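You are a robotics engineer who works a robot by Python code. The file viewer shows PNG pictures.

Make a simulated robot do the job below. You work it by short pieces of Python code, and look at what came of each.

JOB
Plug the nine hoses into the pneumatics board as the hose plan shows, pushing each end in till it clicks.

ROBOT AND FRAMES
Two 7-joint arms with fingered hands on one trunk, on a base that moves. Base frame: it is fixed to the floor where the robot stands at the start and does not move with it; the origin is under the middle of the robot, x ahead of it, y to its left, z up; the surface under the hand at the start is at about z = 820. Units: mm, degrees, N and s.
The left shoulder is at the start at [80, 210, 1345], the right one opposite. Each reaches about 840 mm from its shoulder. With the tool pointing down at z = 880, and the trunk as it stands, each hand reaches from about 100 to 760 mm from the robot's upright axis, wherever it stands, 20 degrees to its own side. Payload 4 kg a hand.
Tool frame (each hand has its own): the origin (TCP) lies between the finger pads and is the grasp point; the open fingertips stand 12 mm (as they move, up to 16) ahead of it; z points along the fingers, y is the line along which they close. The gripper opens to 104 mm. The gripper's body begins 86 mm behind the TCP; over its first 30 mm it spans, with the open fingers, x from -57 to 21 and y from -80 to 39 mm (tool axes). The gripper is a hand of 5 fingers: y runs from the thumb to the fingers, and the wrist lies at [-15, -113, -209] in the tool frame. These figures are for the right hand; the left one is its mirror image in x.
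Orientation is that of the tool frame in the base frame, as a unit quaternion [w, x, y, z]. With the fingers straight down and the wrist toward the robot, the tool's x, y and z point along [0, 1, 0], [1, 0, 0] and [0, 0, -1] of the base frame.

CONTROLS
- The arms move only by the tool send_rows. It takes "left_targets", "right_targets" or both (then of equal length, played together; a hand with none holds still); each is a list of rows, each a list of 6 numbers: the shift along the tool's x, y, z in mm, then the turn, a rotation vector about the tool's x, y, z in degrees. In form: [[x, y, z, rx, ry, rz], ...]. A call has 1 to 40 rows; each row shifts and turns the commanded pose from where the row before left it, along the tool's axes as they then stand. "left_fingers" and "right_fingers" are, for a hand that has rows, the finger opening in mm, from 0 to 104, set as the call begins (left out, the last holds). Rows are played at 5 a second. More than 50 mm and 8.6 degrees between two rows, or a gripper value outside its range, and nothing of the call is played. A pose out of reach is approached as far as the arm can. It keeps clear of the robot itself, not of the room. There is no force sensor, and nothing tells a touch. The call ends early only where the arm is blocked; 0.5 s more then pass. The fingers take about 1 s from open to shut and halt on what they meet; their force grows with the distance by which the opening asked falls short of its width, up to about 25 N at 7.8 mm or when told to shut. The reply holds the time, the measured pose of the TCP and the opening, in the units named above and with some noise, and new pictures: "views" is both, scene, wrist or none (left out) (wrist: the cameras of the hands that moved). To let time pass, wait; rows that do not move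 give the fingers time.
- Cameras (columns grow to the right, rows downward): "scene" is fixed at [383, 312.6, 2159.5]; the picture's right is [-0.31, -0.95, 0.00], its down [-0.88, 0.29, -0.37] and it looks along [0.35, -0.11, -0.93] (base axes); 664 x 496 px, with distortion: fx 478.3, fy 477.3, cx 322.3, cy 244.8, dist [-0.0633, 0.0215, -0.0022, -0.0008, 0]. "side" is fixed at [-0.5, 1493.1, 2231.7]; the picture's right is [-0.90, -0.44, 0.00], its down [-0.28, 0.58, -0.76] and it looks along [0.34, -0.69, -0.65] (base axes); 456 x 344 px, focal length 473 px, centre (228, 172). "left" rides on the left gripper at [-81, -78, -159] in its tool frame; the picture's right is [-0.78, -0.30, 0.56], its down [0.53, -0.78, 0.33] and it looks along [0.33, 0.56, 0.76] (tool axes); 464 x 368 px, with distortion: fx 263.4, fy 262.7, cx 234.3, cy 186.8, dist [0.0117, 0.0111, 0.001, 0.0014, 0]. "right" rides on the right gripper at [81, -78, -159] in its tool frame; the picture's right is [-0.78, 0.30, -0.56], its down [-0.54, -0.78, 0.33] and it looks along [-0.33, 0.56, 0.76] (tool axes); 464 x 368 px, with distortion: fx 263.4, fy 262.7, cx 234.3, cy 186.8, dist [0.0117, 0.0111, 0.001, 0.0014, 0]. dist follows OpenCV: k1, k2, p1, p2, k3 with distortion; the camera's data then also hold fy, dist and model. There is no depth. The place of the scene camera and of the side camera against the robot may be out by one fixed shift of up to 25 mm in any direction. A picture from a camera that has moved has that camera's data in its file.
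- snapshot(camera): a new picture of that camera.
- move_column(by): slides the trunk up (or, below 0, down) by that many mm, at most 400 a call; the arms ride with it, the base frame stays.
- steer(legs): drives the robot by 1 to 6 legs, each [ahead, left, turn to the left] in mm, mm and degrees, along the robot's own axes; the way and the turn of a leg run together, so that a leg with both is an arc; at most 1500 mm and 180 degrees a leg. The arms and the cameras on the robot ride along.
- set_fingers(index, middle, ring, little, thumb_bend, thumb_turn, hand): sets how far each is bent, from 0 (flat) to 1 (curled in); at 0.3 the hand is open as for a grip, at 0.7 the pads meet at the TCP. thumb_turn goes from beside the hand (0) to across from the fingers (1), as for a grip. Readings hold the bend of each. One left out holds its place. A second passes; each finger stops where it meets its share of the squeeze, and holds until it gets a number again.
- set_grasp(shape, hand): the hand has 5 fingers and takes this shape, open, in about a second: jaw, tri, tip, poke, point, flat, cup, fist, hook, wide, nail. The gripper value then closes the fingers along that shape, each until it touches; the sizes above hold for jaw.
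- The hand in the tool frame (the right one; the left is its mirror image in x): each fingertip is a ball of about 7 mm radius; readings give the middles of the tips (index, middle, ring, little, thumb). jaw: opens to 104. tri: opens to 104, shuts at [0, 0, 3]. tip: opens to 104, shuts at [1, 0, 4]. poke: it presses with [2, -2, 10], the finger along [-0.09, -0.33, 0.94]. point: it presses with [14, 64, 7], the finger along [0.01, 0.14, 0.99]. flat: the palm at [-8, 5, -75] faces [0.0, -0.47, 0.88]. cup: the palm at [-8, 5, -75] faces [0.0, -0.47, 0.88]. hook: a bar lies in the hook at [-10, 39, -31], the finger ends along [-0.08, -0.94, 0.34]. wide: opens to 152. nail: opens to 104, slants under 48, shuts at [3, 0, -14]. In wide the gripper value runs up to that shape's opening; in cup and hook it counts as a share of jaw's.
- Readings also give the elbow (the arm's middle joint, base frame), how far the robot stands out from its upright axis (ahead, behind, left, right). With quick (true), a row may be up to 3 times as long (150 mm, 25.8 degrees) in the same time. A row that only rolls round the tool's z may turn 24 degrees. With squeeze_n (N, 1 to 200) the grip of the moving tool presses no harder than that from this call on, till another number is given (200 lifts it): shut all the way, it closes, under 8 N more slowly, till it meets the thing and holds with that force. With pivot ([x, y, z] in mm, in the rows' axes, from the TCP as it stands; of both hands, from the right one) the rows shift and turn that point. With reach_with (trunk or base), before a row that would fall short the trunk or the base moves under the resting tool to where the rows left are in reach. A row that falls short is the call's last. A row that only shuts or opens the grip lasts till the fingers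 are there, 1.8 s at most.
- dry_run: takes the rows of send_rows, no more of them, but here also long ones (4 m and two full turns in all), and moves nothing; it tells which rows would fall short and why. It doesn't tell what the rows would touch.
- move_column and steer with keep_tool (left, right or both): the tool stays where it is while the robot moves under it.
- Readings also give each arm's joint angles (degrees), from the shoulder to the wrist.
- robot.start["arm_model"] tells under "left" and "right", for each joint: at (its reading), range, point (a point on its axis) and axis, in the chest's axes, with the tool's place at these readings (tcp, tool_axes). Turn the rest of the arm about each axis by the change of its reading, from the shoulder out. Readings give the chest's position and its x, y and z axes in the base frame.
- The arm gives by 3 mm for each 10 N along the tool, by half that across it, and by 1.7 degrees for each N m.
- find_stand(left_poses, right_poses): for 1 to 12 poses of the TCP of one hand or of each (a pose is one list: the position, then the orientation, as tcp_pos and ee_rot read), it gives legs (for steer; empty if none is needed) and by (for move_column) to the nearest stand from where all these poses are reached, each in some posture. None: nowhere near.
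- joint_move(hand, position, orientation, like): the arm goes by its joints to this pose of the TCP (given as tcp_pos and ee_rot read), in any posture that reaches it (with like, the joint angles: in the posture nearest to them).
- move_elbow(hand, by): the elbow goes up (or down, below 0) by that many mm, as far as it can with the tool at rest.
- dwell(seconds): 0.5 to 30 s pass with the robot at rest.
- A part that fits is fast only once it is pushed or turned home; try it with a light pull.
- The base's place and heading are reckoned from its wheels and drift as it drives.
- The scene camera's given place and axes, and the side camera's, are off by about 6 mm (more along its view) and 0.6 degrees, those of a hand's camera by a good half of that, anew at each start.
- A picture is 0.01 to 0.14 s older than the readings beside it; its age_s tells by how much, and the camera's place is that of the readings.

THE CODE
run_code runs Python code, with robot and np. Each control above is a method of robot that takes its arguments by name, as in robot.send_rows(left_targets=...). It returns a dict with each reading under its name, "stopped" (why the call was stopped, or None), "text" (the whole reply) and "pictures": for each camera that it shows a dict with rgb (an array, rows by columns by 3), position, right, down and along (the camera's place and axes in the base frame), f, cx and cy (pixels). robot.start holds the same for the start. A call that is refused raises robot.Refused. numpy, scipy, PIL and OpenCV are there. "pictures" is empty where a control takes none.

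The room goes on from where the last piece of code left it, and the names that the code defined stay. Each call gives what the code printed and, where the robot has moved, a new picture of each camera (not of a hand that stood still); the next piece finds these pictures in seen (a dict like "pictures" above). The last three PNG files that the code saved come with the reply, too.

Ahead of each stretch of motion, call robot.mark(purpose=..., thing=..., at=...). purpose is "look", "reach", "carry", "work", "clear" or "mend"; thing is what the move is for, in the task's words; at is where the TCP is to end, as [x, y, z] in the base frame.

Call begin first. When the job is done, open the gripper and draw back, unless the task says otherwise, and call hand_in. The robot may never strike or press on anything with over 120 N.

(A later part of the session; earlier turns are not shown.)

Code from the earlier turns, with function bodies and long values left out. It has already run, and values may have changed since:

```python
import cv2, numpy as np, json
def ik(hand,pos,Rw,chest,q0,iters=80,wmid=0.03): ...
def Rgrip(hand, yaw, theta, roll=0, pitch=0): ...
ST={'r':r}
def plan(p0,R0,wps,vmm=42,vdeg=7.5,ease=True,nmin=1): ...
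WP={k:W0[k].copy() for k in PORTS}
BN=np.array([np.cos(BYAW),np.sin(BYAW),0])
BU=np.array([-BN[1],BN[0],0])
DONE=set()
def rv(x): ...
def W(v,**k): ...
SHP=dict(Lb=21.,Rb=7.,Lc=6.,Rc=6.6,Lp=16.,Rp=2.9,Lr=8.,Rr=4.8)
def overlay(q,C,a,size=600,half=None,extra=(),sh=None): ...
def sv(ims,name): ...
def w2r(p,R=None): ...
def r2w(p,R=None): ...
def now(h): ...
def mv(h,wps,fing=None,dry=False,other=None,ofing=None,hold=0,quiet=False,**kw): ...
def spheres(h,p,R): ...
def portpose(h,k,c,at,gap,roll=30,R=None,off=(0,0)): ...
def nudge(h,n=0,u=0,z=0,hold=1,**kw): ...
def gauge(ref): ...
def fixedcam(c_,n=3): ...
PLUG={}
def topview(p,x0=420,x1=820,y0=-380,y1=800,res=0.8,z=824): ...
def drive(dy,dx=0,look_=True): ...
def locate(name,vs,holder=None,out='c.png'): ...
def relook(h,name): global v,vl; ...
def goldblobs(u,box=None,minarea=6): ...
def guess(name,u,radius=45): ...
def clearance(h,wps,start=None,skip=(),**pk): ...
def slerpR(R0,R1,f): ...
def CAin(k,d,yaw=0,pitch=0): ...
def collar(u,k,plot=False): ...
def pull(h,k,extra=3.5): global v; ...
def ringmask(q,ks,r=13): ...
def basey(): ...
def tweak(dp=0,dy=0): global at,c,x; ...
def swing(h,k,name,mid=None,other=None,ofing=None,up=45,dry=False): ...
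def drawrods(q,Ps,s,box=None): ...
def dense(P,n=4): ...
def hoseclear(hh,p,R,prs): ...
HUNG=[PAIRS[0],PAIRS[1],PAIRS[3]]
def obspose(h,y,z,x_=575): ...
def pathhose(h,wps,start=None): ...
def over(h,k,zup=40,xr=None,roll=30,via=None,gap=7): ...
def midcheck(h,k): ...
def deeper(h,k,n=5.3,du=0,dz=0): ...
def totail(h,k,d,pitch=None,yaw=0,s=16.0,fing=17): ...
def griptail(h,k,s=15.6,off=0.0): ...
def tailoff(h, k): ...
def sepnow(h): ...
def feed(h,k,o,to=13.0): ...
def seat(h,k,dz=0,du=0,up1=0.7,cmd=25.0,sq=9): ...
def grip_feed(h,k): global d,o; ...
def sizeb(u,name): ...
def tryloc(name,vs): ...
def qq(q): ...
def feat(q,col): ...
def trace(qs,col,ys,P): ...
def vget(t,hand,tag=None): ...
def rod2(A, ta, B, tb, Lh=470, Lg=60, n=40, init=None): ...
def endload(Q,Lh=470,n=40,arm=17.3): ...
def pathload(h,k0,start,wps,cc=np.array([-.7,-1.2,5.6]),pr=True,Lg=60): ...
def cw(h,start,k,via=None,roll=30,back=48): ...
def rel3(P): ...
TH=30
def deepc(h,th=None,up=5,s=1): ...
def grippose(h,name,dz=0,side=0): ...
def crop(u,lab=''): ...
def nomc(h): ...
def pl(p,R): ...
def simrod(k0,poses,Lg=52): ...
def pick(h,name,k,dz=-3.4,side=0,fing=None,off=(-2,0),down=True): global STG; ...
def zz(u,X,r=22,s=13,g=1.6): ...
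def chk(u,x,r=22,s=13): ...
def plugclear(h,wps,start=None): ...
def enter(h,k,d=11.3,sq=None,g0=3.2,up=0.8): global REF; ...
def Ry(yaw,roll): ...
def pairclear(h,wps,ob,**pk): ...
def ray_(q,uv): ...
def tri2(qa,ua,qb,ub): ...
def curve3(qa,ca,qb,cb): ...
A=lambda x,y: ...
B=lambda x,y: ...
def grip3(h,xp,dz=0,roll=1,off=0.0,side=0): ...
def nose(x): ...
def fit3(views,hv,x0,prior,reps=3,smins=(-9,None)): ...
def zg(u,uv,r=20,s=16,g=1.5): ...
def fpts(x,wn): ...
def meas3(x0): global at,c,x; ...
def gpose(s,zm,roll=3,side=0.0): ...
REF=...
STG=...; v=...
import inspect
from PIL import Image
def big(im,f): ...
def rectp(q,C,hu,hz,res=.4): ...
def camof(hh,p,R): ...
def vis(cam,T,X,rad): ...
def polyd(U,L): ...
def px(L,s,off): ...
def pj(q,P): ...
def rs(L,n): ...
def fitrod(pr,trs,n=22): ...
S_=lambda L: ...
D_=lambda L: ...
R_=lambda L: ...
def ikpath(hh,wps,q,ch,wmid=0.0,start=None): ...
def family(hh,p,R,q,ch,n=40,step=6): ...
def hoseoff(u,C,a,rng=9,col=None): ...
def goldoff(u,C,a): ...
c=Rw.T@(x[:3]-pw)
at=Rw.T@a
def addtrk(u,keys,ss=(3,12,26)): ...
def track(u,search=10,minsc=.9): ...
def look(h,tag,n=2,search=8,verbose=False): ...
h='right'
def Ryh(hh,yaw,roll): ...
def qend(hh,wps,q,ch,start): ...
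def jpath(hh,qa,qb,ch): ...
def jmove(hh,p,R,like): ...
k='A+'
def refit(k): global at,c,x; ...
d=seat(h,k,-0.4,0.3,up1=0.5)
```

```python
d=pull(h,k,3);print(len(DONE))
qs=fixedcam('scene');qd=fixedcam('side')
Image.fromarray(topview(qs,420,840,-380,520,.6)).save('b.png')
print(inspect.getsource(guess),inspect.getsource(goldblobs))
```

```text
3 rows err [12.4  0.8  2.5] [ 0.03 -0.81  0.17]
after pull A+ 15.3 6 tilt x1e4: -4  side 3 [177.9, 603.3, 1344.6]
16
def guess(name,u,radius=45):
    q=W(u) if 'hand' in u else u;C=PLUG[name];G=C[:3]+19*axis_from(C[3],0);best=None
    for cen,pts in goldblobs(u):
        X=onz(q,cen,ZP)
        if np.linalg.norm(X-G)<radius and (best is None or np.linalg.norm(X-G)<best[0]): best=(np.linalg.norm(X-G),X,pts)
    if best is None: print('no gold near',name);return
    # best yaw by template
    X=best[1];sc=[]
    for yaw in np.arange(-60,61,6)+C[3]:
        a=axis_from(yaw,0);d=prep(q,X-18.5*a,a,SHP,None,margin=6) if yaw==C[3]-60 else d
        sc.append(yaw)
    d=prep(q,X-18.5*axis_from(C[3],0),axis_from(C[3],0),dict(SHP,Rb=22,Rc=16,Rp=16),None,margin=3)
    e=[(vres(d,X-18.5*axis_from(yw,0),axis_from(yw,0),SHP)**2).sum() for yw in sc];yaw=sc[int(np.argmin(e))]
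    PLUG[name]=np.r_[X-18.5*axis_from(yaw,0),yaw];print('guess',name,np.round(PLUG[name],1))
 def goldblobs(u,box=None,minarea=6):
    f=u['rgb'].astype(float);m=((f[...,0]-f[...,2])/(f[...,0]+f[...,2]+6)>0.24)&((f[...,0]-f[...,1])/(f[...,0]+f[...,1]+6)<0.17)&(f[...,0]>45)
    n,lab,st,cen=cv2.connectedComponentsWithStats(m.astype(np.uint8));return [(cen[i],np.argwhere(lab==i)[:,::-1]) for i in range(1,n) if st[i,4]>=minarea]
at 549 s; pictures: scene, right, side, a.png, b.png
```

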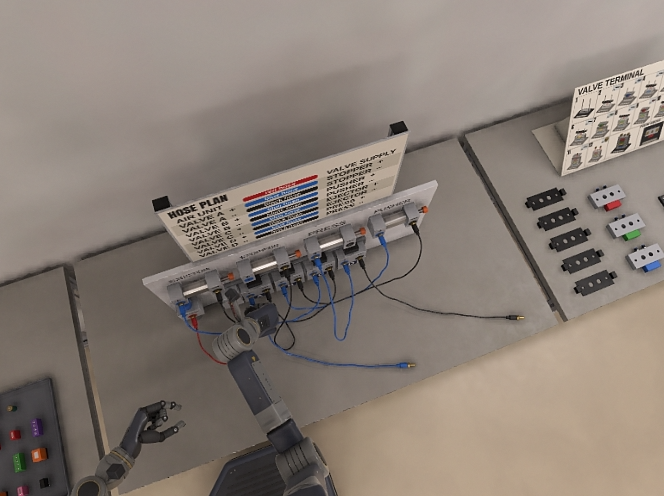

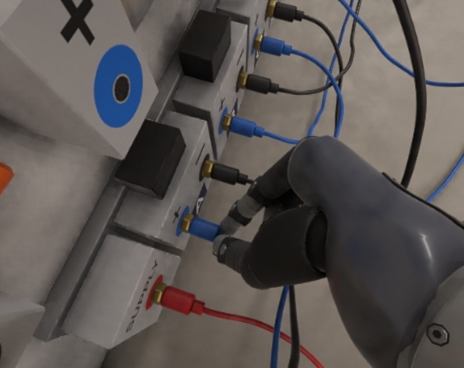

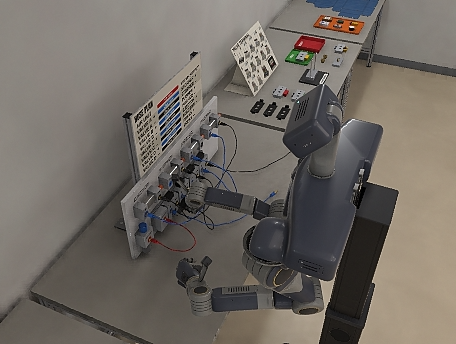

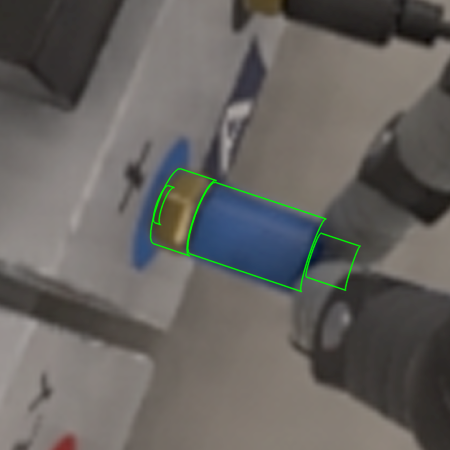

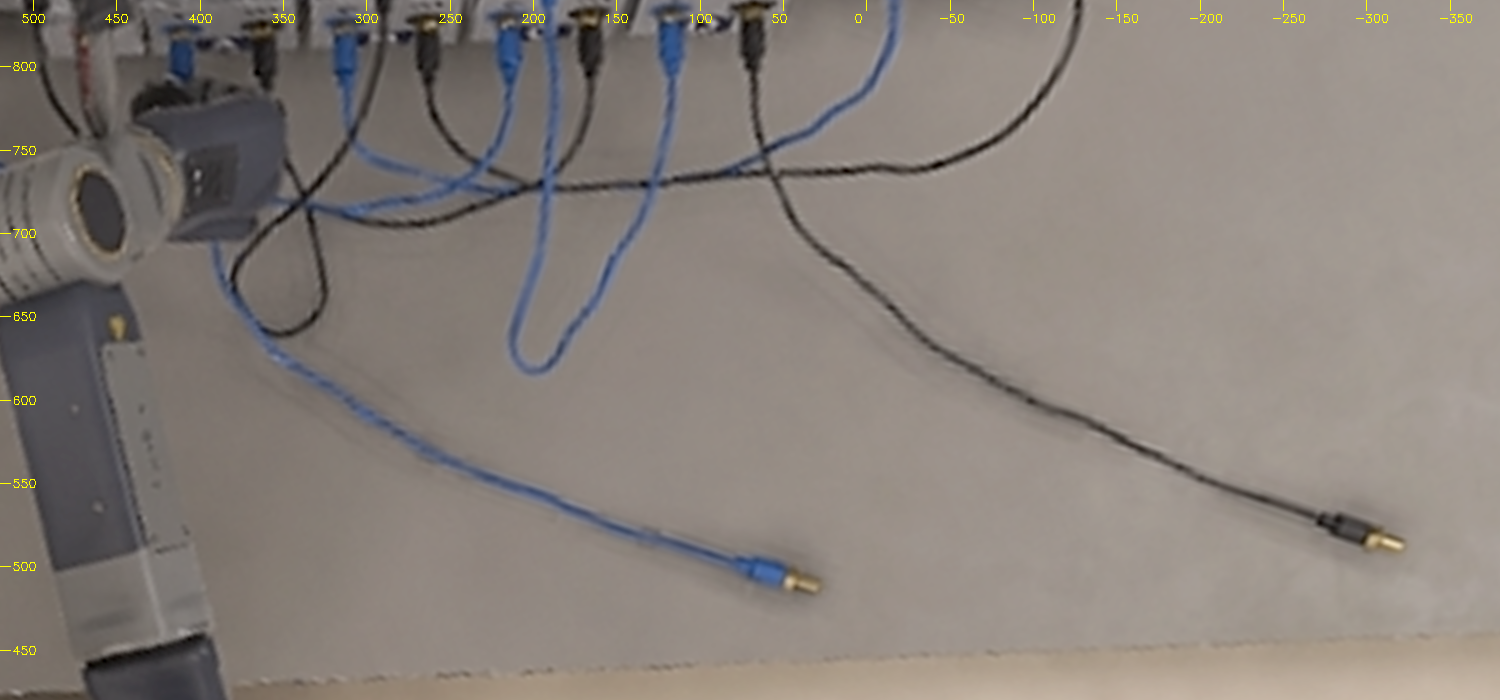

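```python
nudge(h,n=-2.5,hold=0,vmm=5,quiet=True);v=look(h,'pull',4);print('depth',collar(v,k),end=' ');gauge(REF)
sv([overlay(W(v),*CAin(k,15.5),450,sh=dict(SHP,Lp=1.05))],'a.png')
PLUG['R9']=np.array([496,58,827,-105.]);PLUG['R8']=np.array([523,-291,827,-109.])
```

```text
1 rows err [-1.9 -2.   1.3] [-0.01  0.07 -0.17]
depth 15.0 tilt x1e4: 7  side 3 [176.5, 603.3, 1344.7]
at 550 s; pictures: scene, right, side, a.png
```

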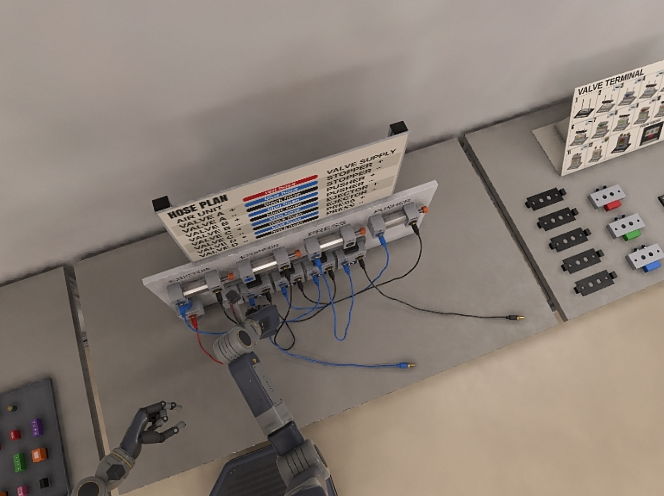

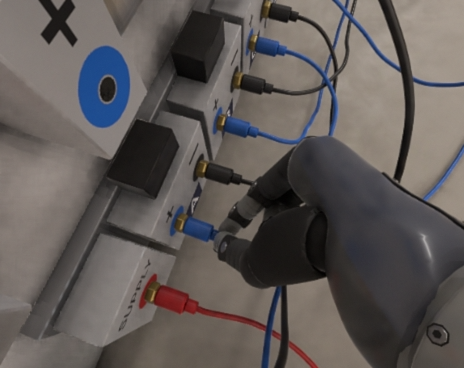

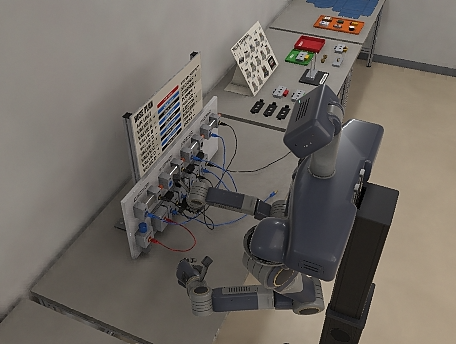

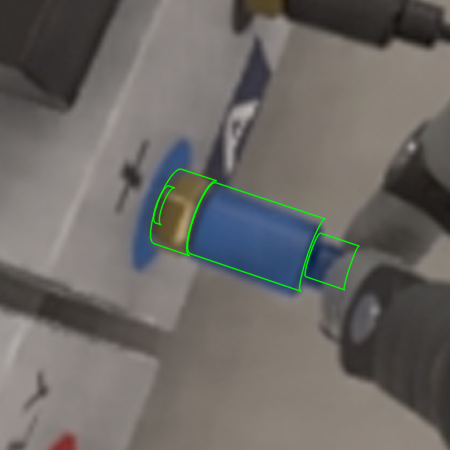

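```python
print([(kk,collar(v,kk)) for kk in('SUP','A+','A-','B+','B-')])
r=ST['r'];qR=np.array(r['right_joint angles']);qL=np.array(r['left_joint angles']);ch=np.r_[r2w(r['chest position']),0];b0=basey()
cL,aL=nomc('left');peS,ReS=portpose('left','ST+',cL,aL,5.5,roll=42);print(peS)
RL=lambda yaw,roll: Rgrip('left',yaw,TH,roll)
carS=[(np.array([505,80,865.]),RL(-98,6)),(np.array([540,150,905.]),RL(-70,16)),(np.array([570,270,960.]),RL(-35,28)),(np.array([640,365,1020.]),RL(-10,38)),(peS-BN*35,ReS),(peS,ReS)]
p,R=grippose('left','R9',0)
for by in (90,130,170):
    sh=np.array([0,by-b0[1],0]);ch2=ch+np.r_[sh,0];st=(now('left')[0]+sh,now('left')[1])
    q2,o2=qend('left',[(p+[0,3,45],R),(p,R)],qL,ch2,st);q3,o3=qend('left',carS,q2,ch2,(p,R))
    print(by,'pick',q2.astype(int),o2[-1][2],'q1',[o_[0][0] for o_ in o3][::3],'port',q3.astype(int),o3[-1][2],max(o_[1] for o_ in o2+o3))
    q=ik('left',p,R,ch2,[-15,-26,44,91,65,-61,-40])[0]
    for f_ in family('left',p,R,q,ch2,n=18)[::3]:
        q3,o3=qend('left',carS,np.array(f_[1],float),ch2,(p,R));print('    ',f_[1],f_[2],'port',q3.astype(int),o3[-1][2],max(o_[1] for o_ in o3))
for roll in (30,36,42,48):
    p_,R_2=portpose('left','ST+',cL,aL,-5,roll=roll);X,rad=spheres('left',p_,R_2)
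    print(roll,hoseclear('left',p_,R_2,HUNG),[(kk,(np.linalg.norm((X-WP[kk])+np.outer(np.clip(-(X-WP[kk])@BN,0,36),BN),axis=1)-rad-6.5).min().round()) for kk in('EJ-','ST-')])
```

```text
[('SUP', 15.4), ('A+', 15.0), ('A-', 15.1), ('B+', 15.0), ('B-', 15.2)]
[ 753.94045072  392.38727466 1038.60615665]
90 pick [ 53 -29 -46  91  25 -51 -32] [136, 178, 1090] q1 [54, 64, 77, 92, 105, 105, 105] port [105 -56 -91 108 -35 -94  38] [288, 50, 1178] 376
     [65, -36, -47, 91, 22, -55, -43] [151, 131, 1111] port [105 -56 -91 108 -35 -94  38] [288, 50, 1178] 376
     [27, -20, -36, 91, 27, -45, -14] [134, 254, 1068] port [ 43  40 -39  83  26 -90 111] [368, 428, 1106] 0
     [-29, -14, 2, 91, 27, -37, 8] [162, 341, 1059] port [  4  36  20  83  -3 -95  88] [404, 301, 1092] 0
     [-71, -18, 30, 91, 23, -32, 26] [198, 393, 1065] port [-14  45  51  83 -21 -92  74] [435, 230, 1124] 0
130 pick [ 55 -31 -53  88  19 -46 -26] [136, 211, 1093] q1 [56, 66, 78, 92, 105, 105, 105] port [105 -59 -91 105 -39 -88  47] [290, 82, 1190] 326
     [64, -38, -52, 88, 18, -49, -37] [145, 169, 1114] port [105 -59 -91 105 -39 -88  47] [290, 82, 1190] 326
     [29, -18, -47, 88, 20, -41, -4] [144, 296, 1064] port [ 46  44 -53  85  31 -88 123] [370, 490, 1121] 0
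     [-26, -10, -8, 88, 17, -36, 19] [178, 370, 1054] port [  5  33  11  85   0 -95  97] [392, 344, 1085] 0
     [-67, -11, 24, 88, 15, -34, 32] [205, 404, 1055] port [-18  41  46  85 -18 -93  82] [415, 265, 1109] 0
170 pick [ 59 -33 -61  84  13 -42 -22] [139, 238, 1099] q1 [60, 69, 79, 91, 105, 105, 105] port [105 -61 -91 102 -42 -83  55] [291, 116, 1202] 280
     [62, -36, -59, 84, 13, -43, -26] [141, 222, 1107] port [105 -61 -91 102 -42 -83  55] [291, 116, 1202] 280
     [32, -14, -60, 84, 12, -37, 11] [164, 346, 1056] port [105 -61 -91 102 -42 -83  55] [291, 116, 1201] 280
     [-22, -6, -19, 84, 9, -35, 31] [200, 400, 1049] port [  5  32   2  87   2 -96 105] [385, 387, 1081] 0
     [-62, -6, 16, 84, 7, -34, 38] [215, 416, 1049] port [-20  38  39  87 -16 -94  90] [398, 305, 1098] 0
30 [(36, 'C-', 11), (76, 'A-', 4), (94, 'C+', 12)] [('EJ-', np.float64(33.0)), ('ST-', np.float64(70.0))]
36 [(32, 'C-', 2), (77, 'A-', 4), (91, 'C+', 12)] [('EJ-', np.float64(29.0)), ('ST-', np.float64(71.0))]
42 [(28, 'C-', 2), (78, 'A-', 4), (86, 'C+', 9)] [('EJ-', np.float64(26.0)), ('ST-', np.float64(72.0))]
48 [(21, 'C-', 3), (79, 'A-', 4), (80, 'C+', 9)] [('EJ-', np.float64(22.0)), ('ST-', np.float64(73.0))]
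at 550 s; pictures: none, as the robot has not moved
```

```python
h='right';p0,R0=now(h);dv_=R0@np.array([-np.sin(np.radians(TH)),0,np.cos(np.radians(TH))])
goal=obspose('right',345,1065,555)
wr=[(p0-7*dv_+1*BN,R0),(p0-40*dv_+6*BN-BU*3,R0),(p0+[-25,-10,95],R0),(np.array([640,375,1055.]),slerpR(R0,goal[1],.3)),goal]
pathhose(h,wr);clearance(h,wr,skip=('A+',));mv(h,wr,dry=True);print(ikpath(h,wr,qR,ch)[-1])
dy=130-b0[1];dx=0
for hh,(p,R) in(('left',now('left')),('right',goal)):
    print(hh,[hoseclear(hh,p+np.array([dx,dy,0])*t,R,HUNG)[0][0] for t in np.linspace(0,1,20)])
```

```text
right hose clearance along path [13, 19, 27, 37, 37, 47, 56, 61, 66, 71, 75, 79, 78, 75, 71, 67, 65]
clear: board (26.7, 1, 4) table 85 other hand 177 plugs (18.8, 'A-', 0, 0)
17 rows: every row is in reach
([35, 9, 16, 101, 66, -106, -6], 0, [268, 375, 1045])
left [166, 155, 147, 139, 130, 122, 117, 114, 113, 99, 80, 64, 54, 48, 37, 36, 40, 37, 29, 28]
right [65, 58, 50, 49, 53, 64, 69, 79, 95, 113, 133, 140, 138, 138, 139, 144, 152, 161, 169, 179]
at 550 s; pictures: scene, side
```

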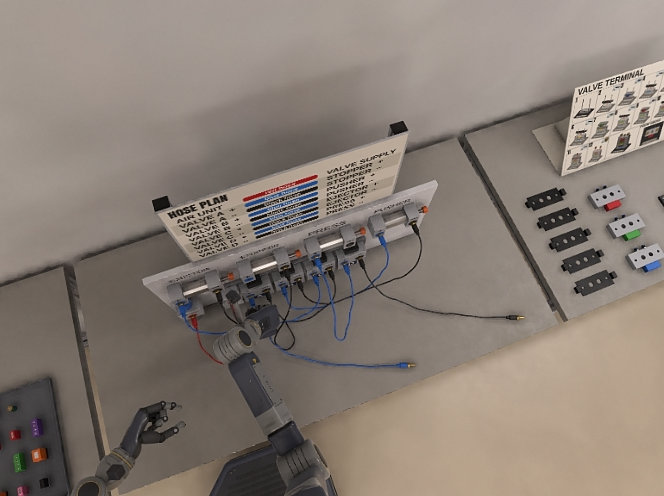

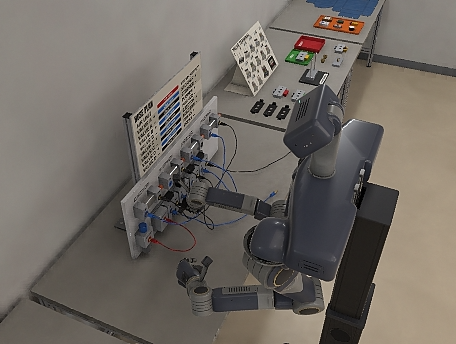

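```python
robot.mark(purpose='clear',thing='hose end in VALVE A +',at=[float(t) for t in w2r(goal[0])])
mv(h,wr,fing=22)
h='left';name='R9';k='ST+';COL='blue'
r=ST['r'];qL=np.array(r['left_joint angles']);ch=np.r_[r2w(r['chest position']),0]
gl=(np.array([500,75-dy,950.]),Rgrip('left',-103,36,2))
qg=ik('left',*gl,ch,[-26,-10,-8,88,17,-36,19],wmid=0)[0];print(qg.round())
for o_ in jpath('left',qL,qg,ch): print(o_)
sh=np.array([0,dy,0]);ch2=ch+np.r_[sh,0];p,R=grippose('left','R9',0)
q2,o2=qend('left',[(p+[0,3,45],R),(p,R)],qg,ch2,(gl[0]+sh,gl[1]));q3,o3=qend('left',carS,q2,ch2,(p,R));print(q2,q3,max(o_[1] for o_ in o2+o3))
```

```text
17 rows err [-0.  -0.  -1.8] [0.13 0.24 0.02]
right t 553.6 pos [ 555.7  335.9 1063.2] w 23.8 tips [-0.3, 17.6, 3.1] [0.0, -19.3, 2.1] q [  34.    9.   19.  102.   66. -108.   -7.] el [ 279.  382. 1048.]
[-24. -13.  -5. 110.  21. -54.  23.]
([536, 627, 987], 162, [161, 678, 1085])
([519, 619, 968], 159, [144, 701, 1081])
([506, 614, 952], 160, [133, 725, 1077])
([498, 609, 940], 160, [128, 750, 1073])
([494, 604, 933], 157, [127, 773, 1069])
([494, 597, 931], 152, [132, 795, 1066])
([496, 585, 933], 146, [141, 814, 1063])
([499, 567, 939], 141, [152, 830, 1060])
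([500, 545, 950], 138, [166, 841, 1057])
[-26. -10.  -8.  88.  17. -36.  19.] [  5.  33.  11.  85.   0. -95.  97.] 0
at 554 s; pictures: scene, right, side
```

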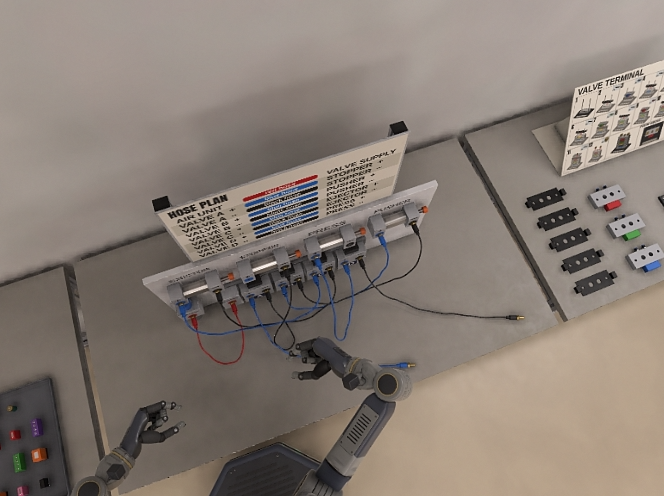

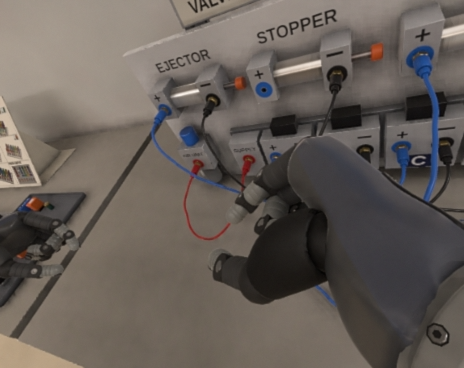

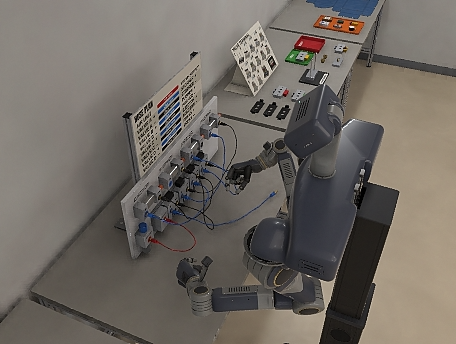

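```python
robot.mark(purpose='reach',thing='blue hose end for STOPPER +',at=[float(t) for t in w2r(PLUG[name][:3])])
jmove('left',*gl,qg)
vs=drive(130-basey()[1],175-basey()[0])
print(basey(),now('left')[0],now('right')[0])
guess(name,vs[0]);tryloc(name,vs)
qs=fixedcam('scene');qd=fixedcam('side')
Image.fromarray(big(vs[1]['rgb'],2.6)).save('b.png')
Image.fromarray(drawrods(qs,[],4,(140,220,520,430))).save('c.png')
```

```text
left t 556.8 pos [509.  537.1 950.6] w 25.4 tips [0.1, 18.4, 3.7] [-0.6, -19.3, 2.6] q [-22. -12.  -9. 109.  20. -54.  23.] el [ 187.  849. 1055.]
base [180.5, 129.8, -0.9] t 560.3
epoch 16 [8.86 3.38 2.56] was [ 7.81 -5.76  2.29] [5, 17] max res 0.20
[189.35706393 133.18391961   0.        ] [527.4524935   77.23466334 950.10764178] [ 583.7907266  -121.15430589 1064.10412525]
guess R9 [ 495.2   58.2  827.  -105. ]
not seen R9
at 560 s; pictures: scene, right, left, side, b.png, c.png
```

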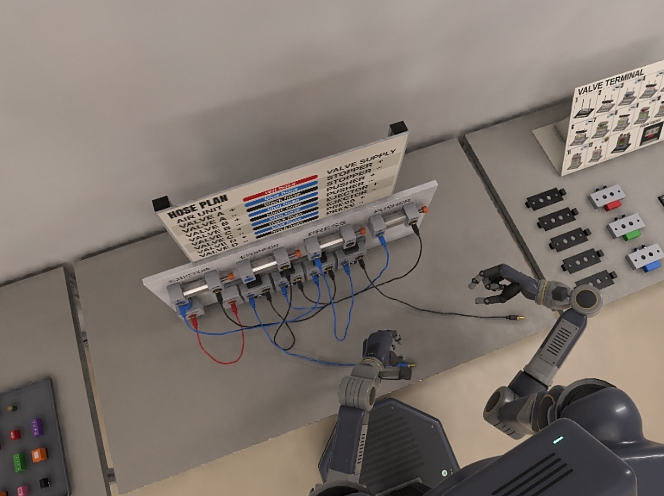

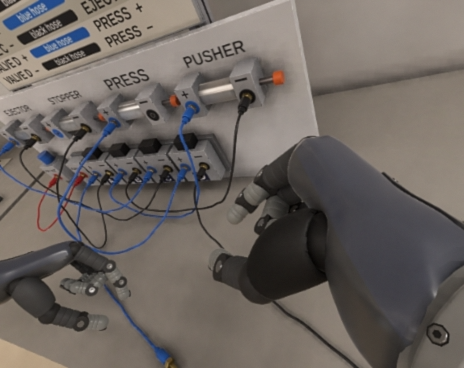

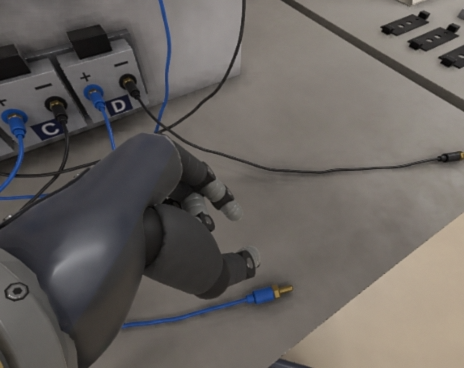

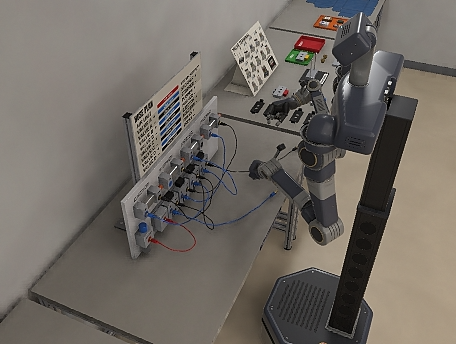

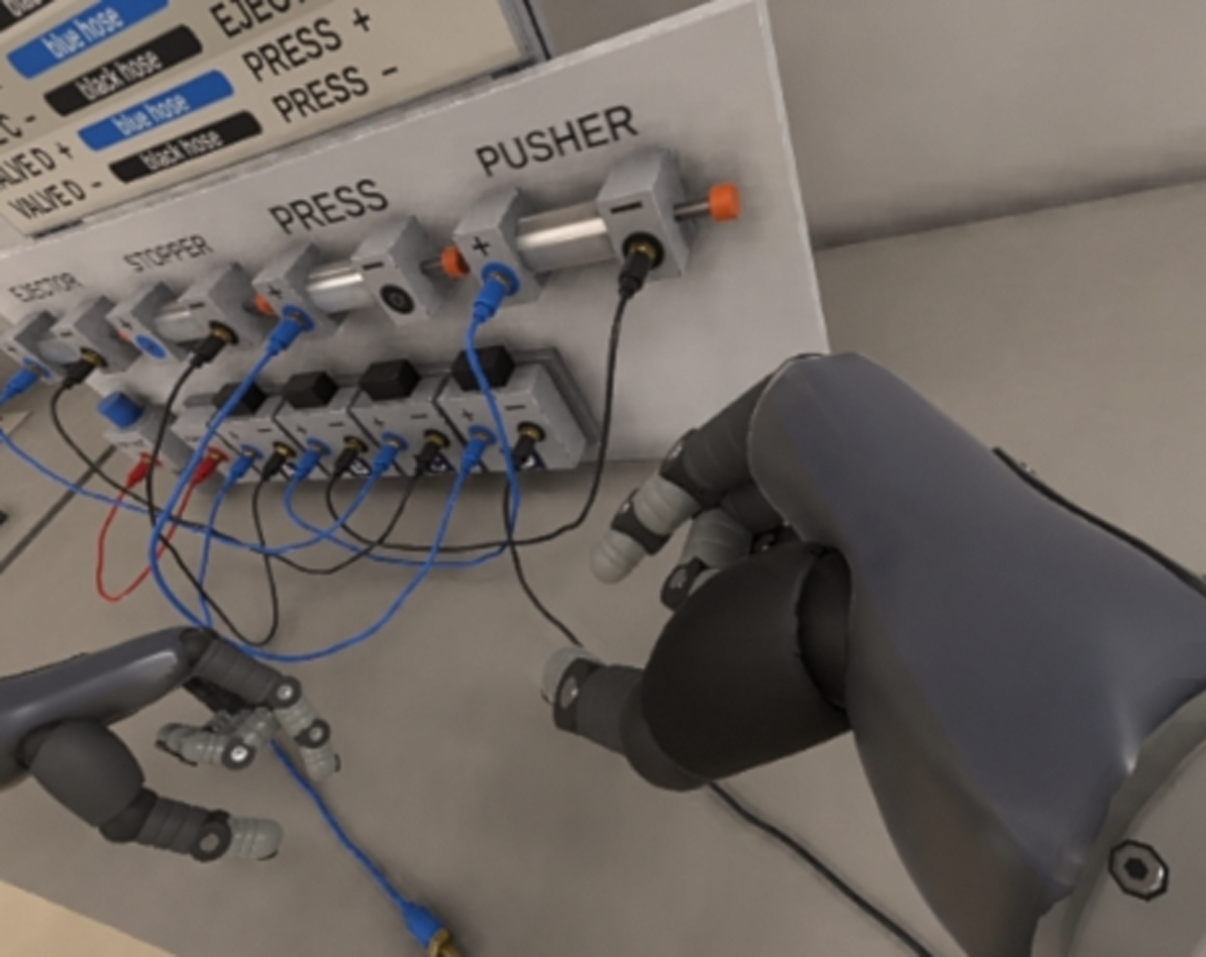

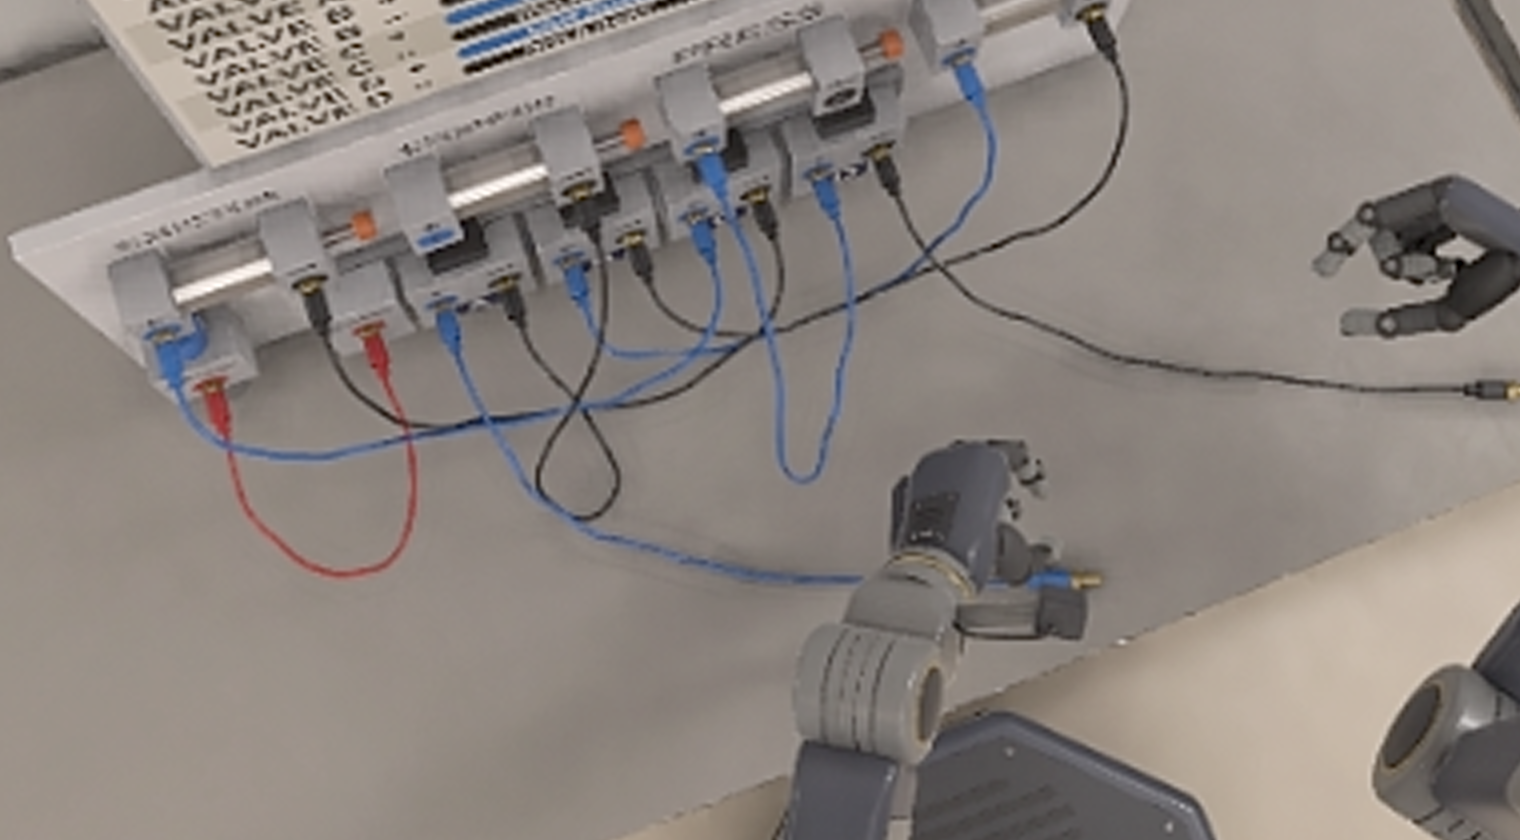

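```python
locate(name,[vs[0]],out='a.png')
p,R=grippose(h,name,16);wps=[(p+[3,4,40],R),(p,R)]
pathhose(h,wps);clearance(h,wps);d_=mv(h,wps,dry=True)
if 'every row' in d_['text']:
    mv(h,wps,fing=19,squeeze_n=5);relook(h,name)
```

```text
plug [ 496.31   60.71  827.03 -106.08   -0.01] sd [0.04 0.06 0.15 0.2  0.2 ] rms 7.8
R9 moved by [ 1.1  2.5  0.  -1.1]
left hose clearance along path [66, 70, 73, 74, 76]
clear: board (224.8, 0, 9) table 18 other hand 208 plugs (196.0, 'PR+', 0, 9)
5 rows: every row is in reach
5 rows err [-2.5  1.4 -1.5] [ 0.34 -0.02 -0.03]
left t 561.7 pos [483.7  49.6 846.9] w 16.0 tips [-1.1, 18.0, 3.9] [0.6, -18.8, 2.9] q [-24. -14. -13.  94.  14. -38.  21.] el [ 183.  378. 1054.]
FEW LANDMARKS left ['lD']
plug [ 495.98   60.91  827.12 -106.59   -0.04] sd [0.06 0.05 0.15 0.2  0.19] rms 7.0
R9 moved by [-0.3  0.2  0.1 -0.5]
at 562 s; pictures: scene, left, side, a.png, c.png
```

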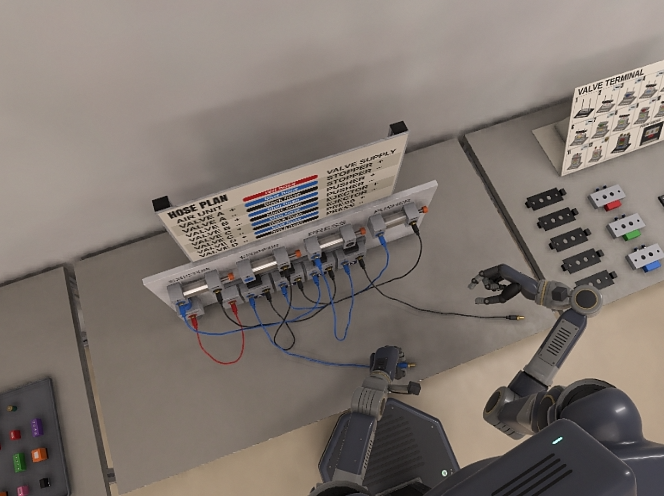

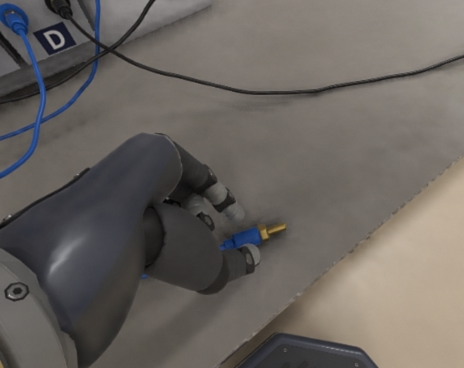

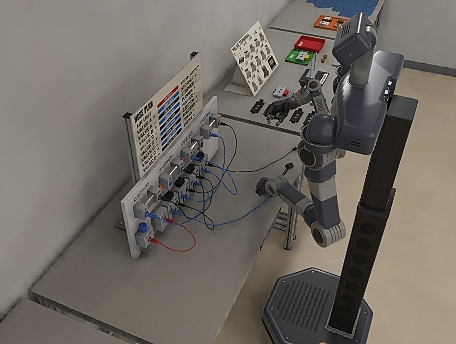

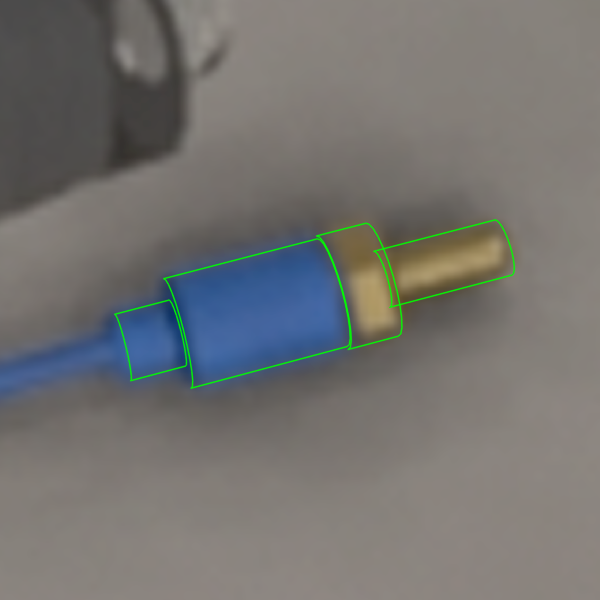

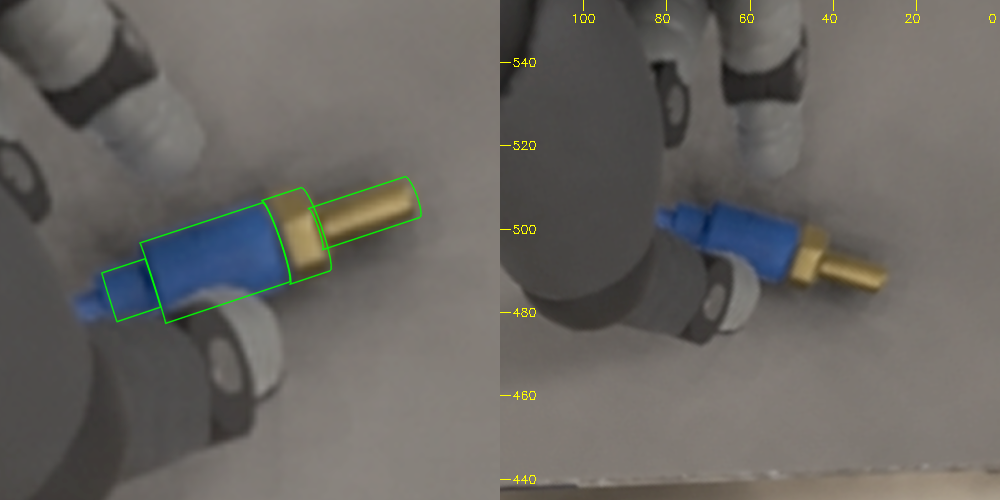

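```python
ok=pick(h,name,k,dz=-3.6,side=0,off=(1,4))
sv([crop(vget(475.0,'left'),'R7'),crop(v,'now')],'a.png')
```

```text
3 rows err [1.9 0.7 3.8] [-0.37 -0.09 -0.05]
left t 562.8 pos [487.8  48.9 832.6] w 17.1 tips [-0.8, 14.9, 3.6] [0.6, -18.8, 2.9] q [-25. -13. -12.  90.  18. -35.  17.] el [ 187.  376. 1053.]
tilt x1e4: 6  side -2 [182.9, 127.6, 1343.6]
FEW LANDMARKS left ['lD']
tcp [ 3.5 -0.   3.9] z 832.7
plug [ 497.26   60.74  827.24 -106.81   -0.19] sd [0.06 0.05 0.14 0.16 0.19] rms 7.6
in hand [-2.1 -2.6  7.7] theta 30.7 yaw -0.2 below tips 2.8 ahead 3.9 side -0.7 sep 33.7
height 832.7 touch 6.0
left t 564.0 pos [489.1  49.4 832. ] w 9.2 tips [-1.5, 12.3, 4.2] [-0.6, -11.5, 3.4] q [-25. -13. -12.  90.  18. -35.  17.] el [ 189.  378. 1057.]
[0.65, 0.96, 0.98, 0.99, 0.67, 1.0]
tilt x1e4: 2  side -1 [182.0, 127.9, 1343.7]
3 rows err [-1.9 -1.3 -1.5] [ 0.28  0.36 -0.12]
left t 565.0 pos [488.3  52.1 845.5] w 8.8 tips [-1.5, 12.3, 4.2] [0.4, -13.4, 3.1] q [-24. -14. -12.  93.  17. -38.  18.] el [ 186.  376. 1057.]
FEW LANDMARKS left ['lD']
plug [ 497.49   64.56  840.85 -107.64   -0.41] sd [0.11 0.09 0.27 0.29 0.35] rms 6.9
in hand [-1.9 -0.5  6.7] theta 30.8 yaw -1.0 below tips 1.9 ahead 2.7 side 0.0 sep 25.7
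at 565 s; pictures: scene, left, side, c.png, a.png
```

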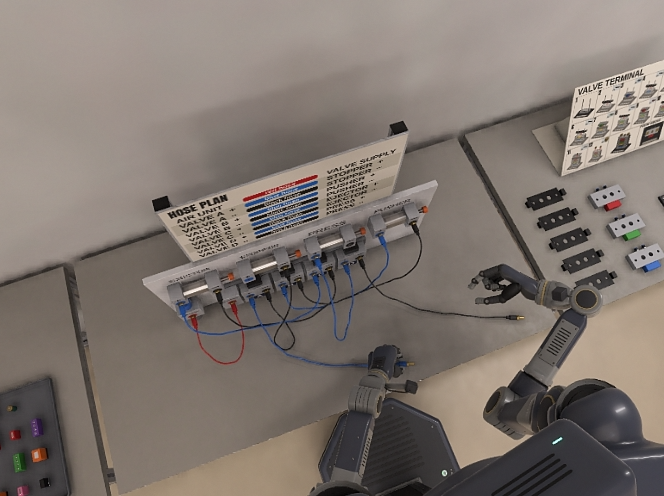

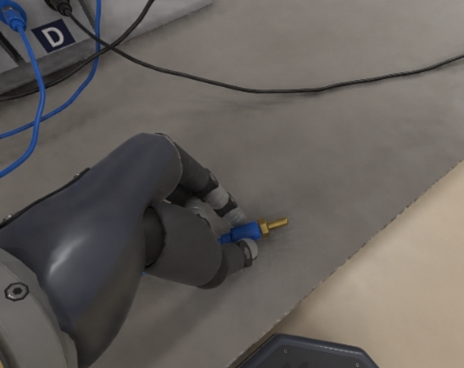

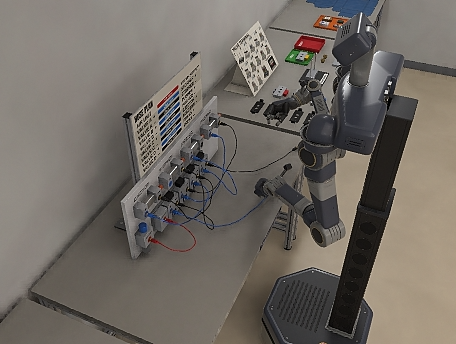

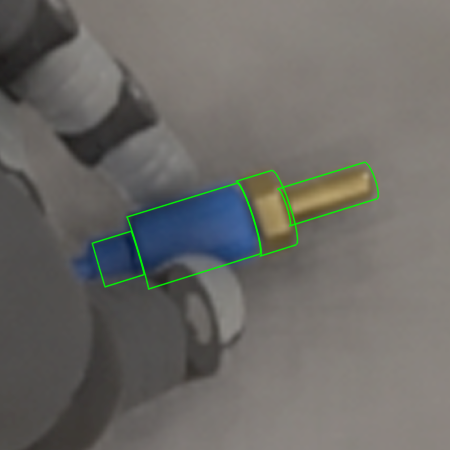

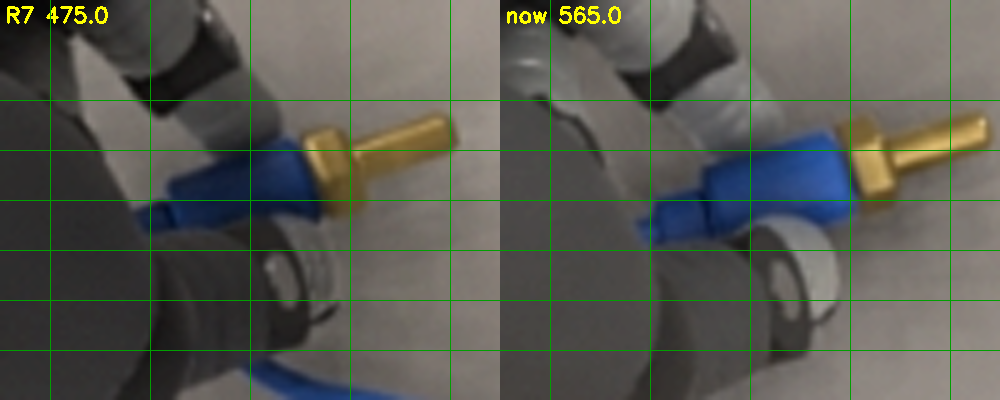

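```python
a0,c0=at.copy(),c.copy();p0,R0=now(h)
r=ST['r'];qL=np.array(r['left_joint angles']);ch=np.r_[r2w(r['chest position']),0]
pe,Re=portpose(h,k,c,at,5.5,roll=42)
def along(wps,n=12,start=None):
    p,R=start or now(h);out=[(p,R)]
    for row in plan(p,R,wps,ease=False,nmin=n): p=p+R@row[:3];R=R@rv(np.array(row[3:]));out.append((p,R))
    return out
def loads(k0,wps,Lg=52,start=None,init=None):
    out=[];Ps=[]
    for p,R in along(wps,start=start):
        a=R@a0;B=p+R@c0-17.3*a;init,Q=rod2(WP[k0]-BN*35,-BN,B,-a,init=init,Lg=Lg);M=endload(Q)*1000;y=R[:,1]
        out.append((int(M@y),int(M@np.cross(a,y))));Ps.append(init)
    print('pinch',[o_[0] for o_ in out]);print('cross',[o_[1] for o_ in out]);print('xmin',[int(P[:,0].min()) for P in Ps],'ymax',[int(P[:,1].max()) for P in Ps]);return Ps
end_=[(pe-BN*35+[0,0,-4],Re),(pe,Re)]
V={}
V['a']=[(np.array([505,90,870.]),Ry(-100,8)),(np.array([520,160,915.]),Ry(-85,20)),(np.array([530,260,975.]),Ry(-55,32)),(np.array([600,350,1025.]),Ry(-20,40))]+end_
V['b']=[(np.array([512,85,868.]),Ry(-92,8)),(np.array([535,150,905.]),Ry(-60,20)),(np.array([540,260,965.]),Ry(-25,32)),(np.array([610,360,1020.]),Ry(-5,40))]+end_
V['c']=[(np.array([515,85,885.]),Ry(-100,12)),(np.array([560,130,980.]),Ry(-80,28)),(np.array([610,210,1075.]),Ry(-50,40)),(np.array([670,320,1075.]),Ry(-20,42))]+end_
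V['d']=[(np.array([495,100,865.]),Ry(-110,8)),(np.array([490,190,905.]),Ry(-105,20)),(np.array([510,290,970.]),Ry(-80,32)),(np.array([590,360,1025.]),Ry(-35,40))]+end_
SIM={}
for n_,w in V.items():
    print(n_);SIM[n_]=loads('A+',w);pathhose(h,w);plugclear(h,w)
```

```text
a
pinch [-24, -33, -39, -43, -46, -48, -49, -51, -51, -52, -53, -53, -52, -51, -51, -51, -53, -60]
cross [-1, -3, -6, -10, -13, -16, -19, -22, -26, -28, -30, -33, -34, -36, -36, -37, -37, -36]
xmin [502, 505, 509, 514, 511, 505, 500, 495, 492, 492, 497, 506, 516, 528, 546, 572, 599, 628] ymax [405, 405, 405, 405, 406, 407, 408, 407, 406, 405, 405, 405, 405, 411, 428, 443, 444, 429]
left hose clearance along path [65, 53, 36, 26, 18, 22, 40, 54, 57, 56, 54, 46, 43, 45, 47, 51, 38, 30, 30]
plug-hose clearance [151, 136, 114, 93, 80, 70, 61, 51, 44, 43, 50, 45, 32, 27, 35, 54, 64, 68, 71]
b
pinch [-24, -29, -33, -35, -37, -38, -40, -41, -42, -44, -45, -46, -48, -49, -50, -50, -50, -51, -53, -60]
cross [-1, -3, -5, -7, -9, -11, -14, -16, -18, -21, -23, -25, -28, -30, -32, -35, -36, -37, -37, -36]
xmin [502, 506, 510, 514, 514, 513, 510, 506, 501, 496, 492, 489, 487, 493, 508, 527, 547, 574, 599, 628] ymax [405, 405, 405, 405, 405, 405, 405, 405, 405, 405, 405, 405, 405, 405, 406, 415, 429, 443, 444, 429]
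left hose clearance along path [68, 62, 55, 48, 42, 39, 28, 21, 26, 36, 45, 49, 58, 47, 35, 43, 45, 52, 38, 30, 30]
plug-hose clearance [155, 146, 136, 125, 113, 100, 88, 76, 63, 50, 34, 22, 27, 47, 20, 25, 41, 56, 64, 68, 71]
c
pinch [-24, -34, -41, -46, -51, -54, -56, -58, -59, -60, -61, -62, -62, -61, -60, -57, -54, -54, -60]
cross [-1, -4, -9, -15, -22, -31, -39, -49, -59, -64, -63, -56, -50, -46, -43, -40, -38, -37, -36]
xmin [502, 510, 519, 530, 541, 550, 558, 566, 574, 581, 588, 593, 595, 595, 596, 592, 591, 601, 628] ymax [405, 405, 405, 405, 405, 405, 405, 405, 405, 405, 405, 405, 405, 405, 405, 413, 433, 444, 429]
left hose clearance along path [66, 55, 42, 31, 20, 11, 16, 25, 33, 43, 37, 42, 61, 50, 47, 52, 57, 37, 30, 30]
plug-hose clearance [152, 138, 121, 105, 92, 82, 73, 64, 58, 53, 43, 36, 46, 55, 44, 46, 59, 65, 67, 71]
d
pinch [-24, -33, -39, -43, -46, -48, -51, -52, -53, -53, -53, -54, -53, -53, -52, -51, -51, -51, -51, -54, -60]
cross [-1, -1, -4, -8, -12, -16, -19, -23, -25, -26, -28, -30, -32, -33, -34, -35, -35, -36, -37, -37, -36]
xmin [502, 498, 494, 491, 491, 493, 491, 490, 490, 492, 495, 501, 508, 516, 524, 535, 548, 564, 581, 600, 628] ymax [405, 405, 405, 412, 420, 427, 431, 430, 427, 422, 415, 410, 408, 409, 415, 427, 437, 446, 448, 444, 429]
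left hose clearance along path [63, 47, 34, 37, 35, 43, 50, 52, 56, 61, 59, 57, 55, 55, 54, 55, 53, 53, 49, 37, 30, 30]
plug-hose clearance [150, 133, 115, 106, 103, 98, 92, 86, 82, 73, 64, 54, 45, 38, 34, 34, 41, 52, 62, 64, 68, 71]
at 565 s; pictures: none, as the robot has not moved
```

```python
pe,Re=portpose(h,k,c,at,5.5,roll=46)
wps1=[(np.array([511,85,868.]),Ry(-92,8)),(np.array([530,150,905.]),Ry(-62,21)),(np.array([530,262,965.]),Ry(-27,35))]
wps2=[(np.array([600,360,1028.]),Ry(-6,43)),(pe-BN*35+[0,0,-2],Re),(pe,Re)]
ob=[(np.array([583,-60,1058.]),obspose('right',0,0)[1]),obspose('right',105,1045,570)]
pathhose(h,wps1+wps2);plugclear(h,wps1+wps2);mv(h,wps1+wps2,dry=True);clearance(h,wps2,start=wps1[-1]);pathhose('right',ob)
pc=pairclear(h,wps1,ob,vmm=28,vdeg=7.5);d_=mv(h,wps1,dry=True,other=ob,vmm=28,vdeg=7.5)
if 'every row' in d_['text'] and pc>30:
    robot.mark(purpose='carry',thing='blue hose end to STOPPER +',at=[float(t) for t in w2r(pe)])
    mv(h,wps1,other=ob,vmm=28,vdeg=7.5,squeeze_n=8)
    u=look(h,'stg');STG.append(u);print('sep',sepnow(h));sv([crop(w_) for w_ in STG],'a.png')
```

```text
left hose clearance along path [69, 62, 56, 48, 42, 39, 27, 24, 33, 44, 53, 60, 65, 53, 47, 53, 53, 56, 37, 28, 27]
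plug-hose clearance [155, 147, 137, 125, 113, 100, 89, 78, 66, 53, 38, 31, 39, 48, 31, 37, 46, 58, 64, 68, 71]
21 rows: every row is in reach
clear: board (33.1, 8, 4) table 134 other hand 372 plugs (29.9, 'EJ-', 8, 2)
right hose clearance along path [148, 136, 122, 112, 110, 113, 117, 115]
hands apart [216, 196, 174, 158, 145, 136, 130, 131, 138, 148, 154, 149, 146, 145]
14 rows: every row is in reach
14 rows err [-1.6 -0.5 -0.3] [ 0.23 -0.11 -0.07]
left t 568.9 pos [524.9 242.8 964.7] w 12.3 tips [-1.5, 12.3, 4.2] [0.4, -13.4, 3.1] q [  3. -20. -10. 126.   0. -82.  85.] el [ 145.  337. 1067.]
FEW LANDMARKS left ['lB']
sep 25.79360385832116
at 569 s; pictures: scene, right, left, side, a.png
```

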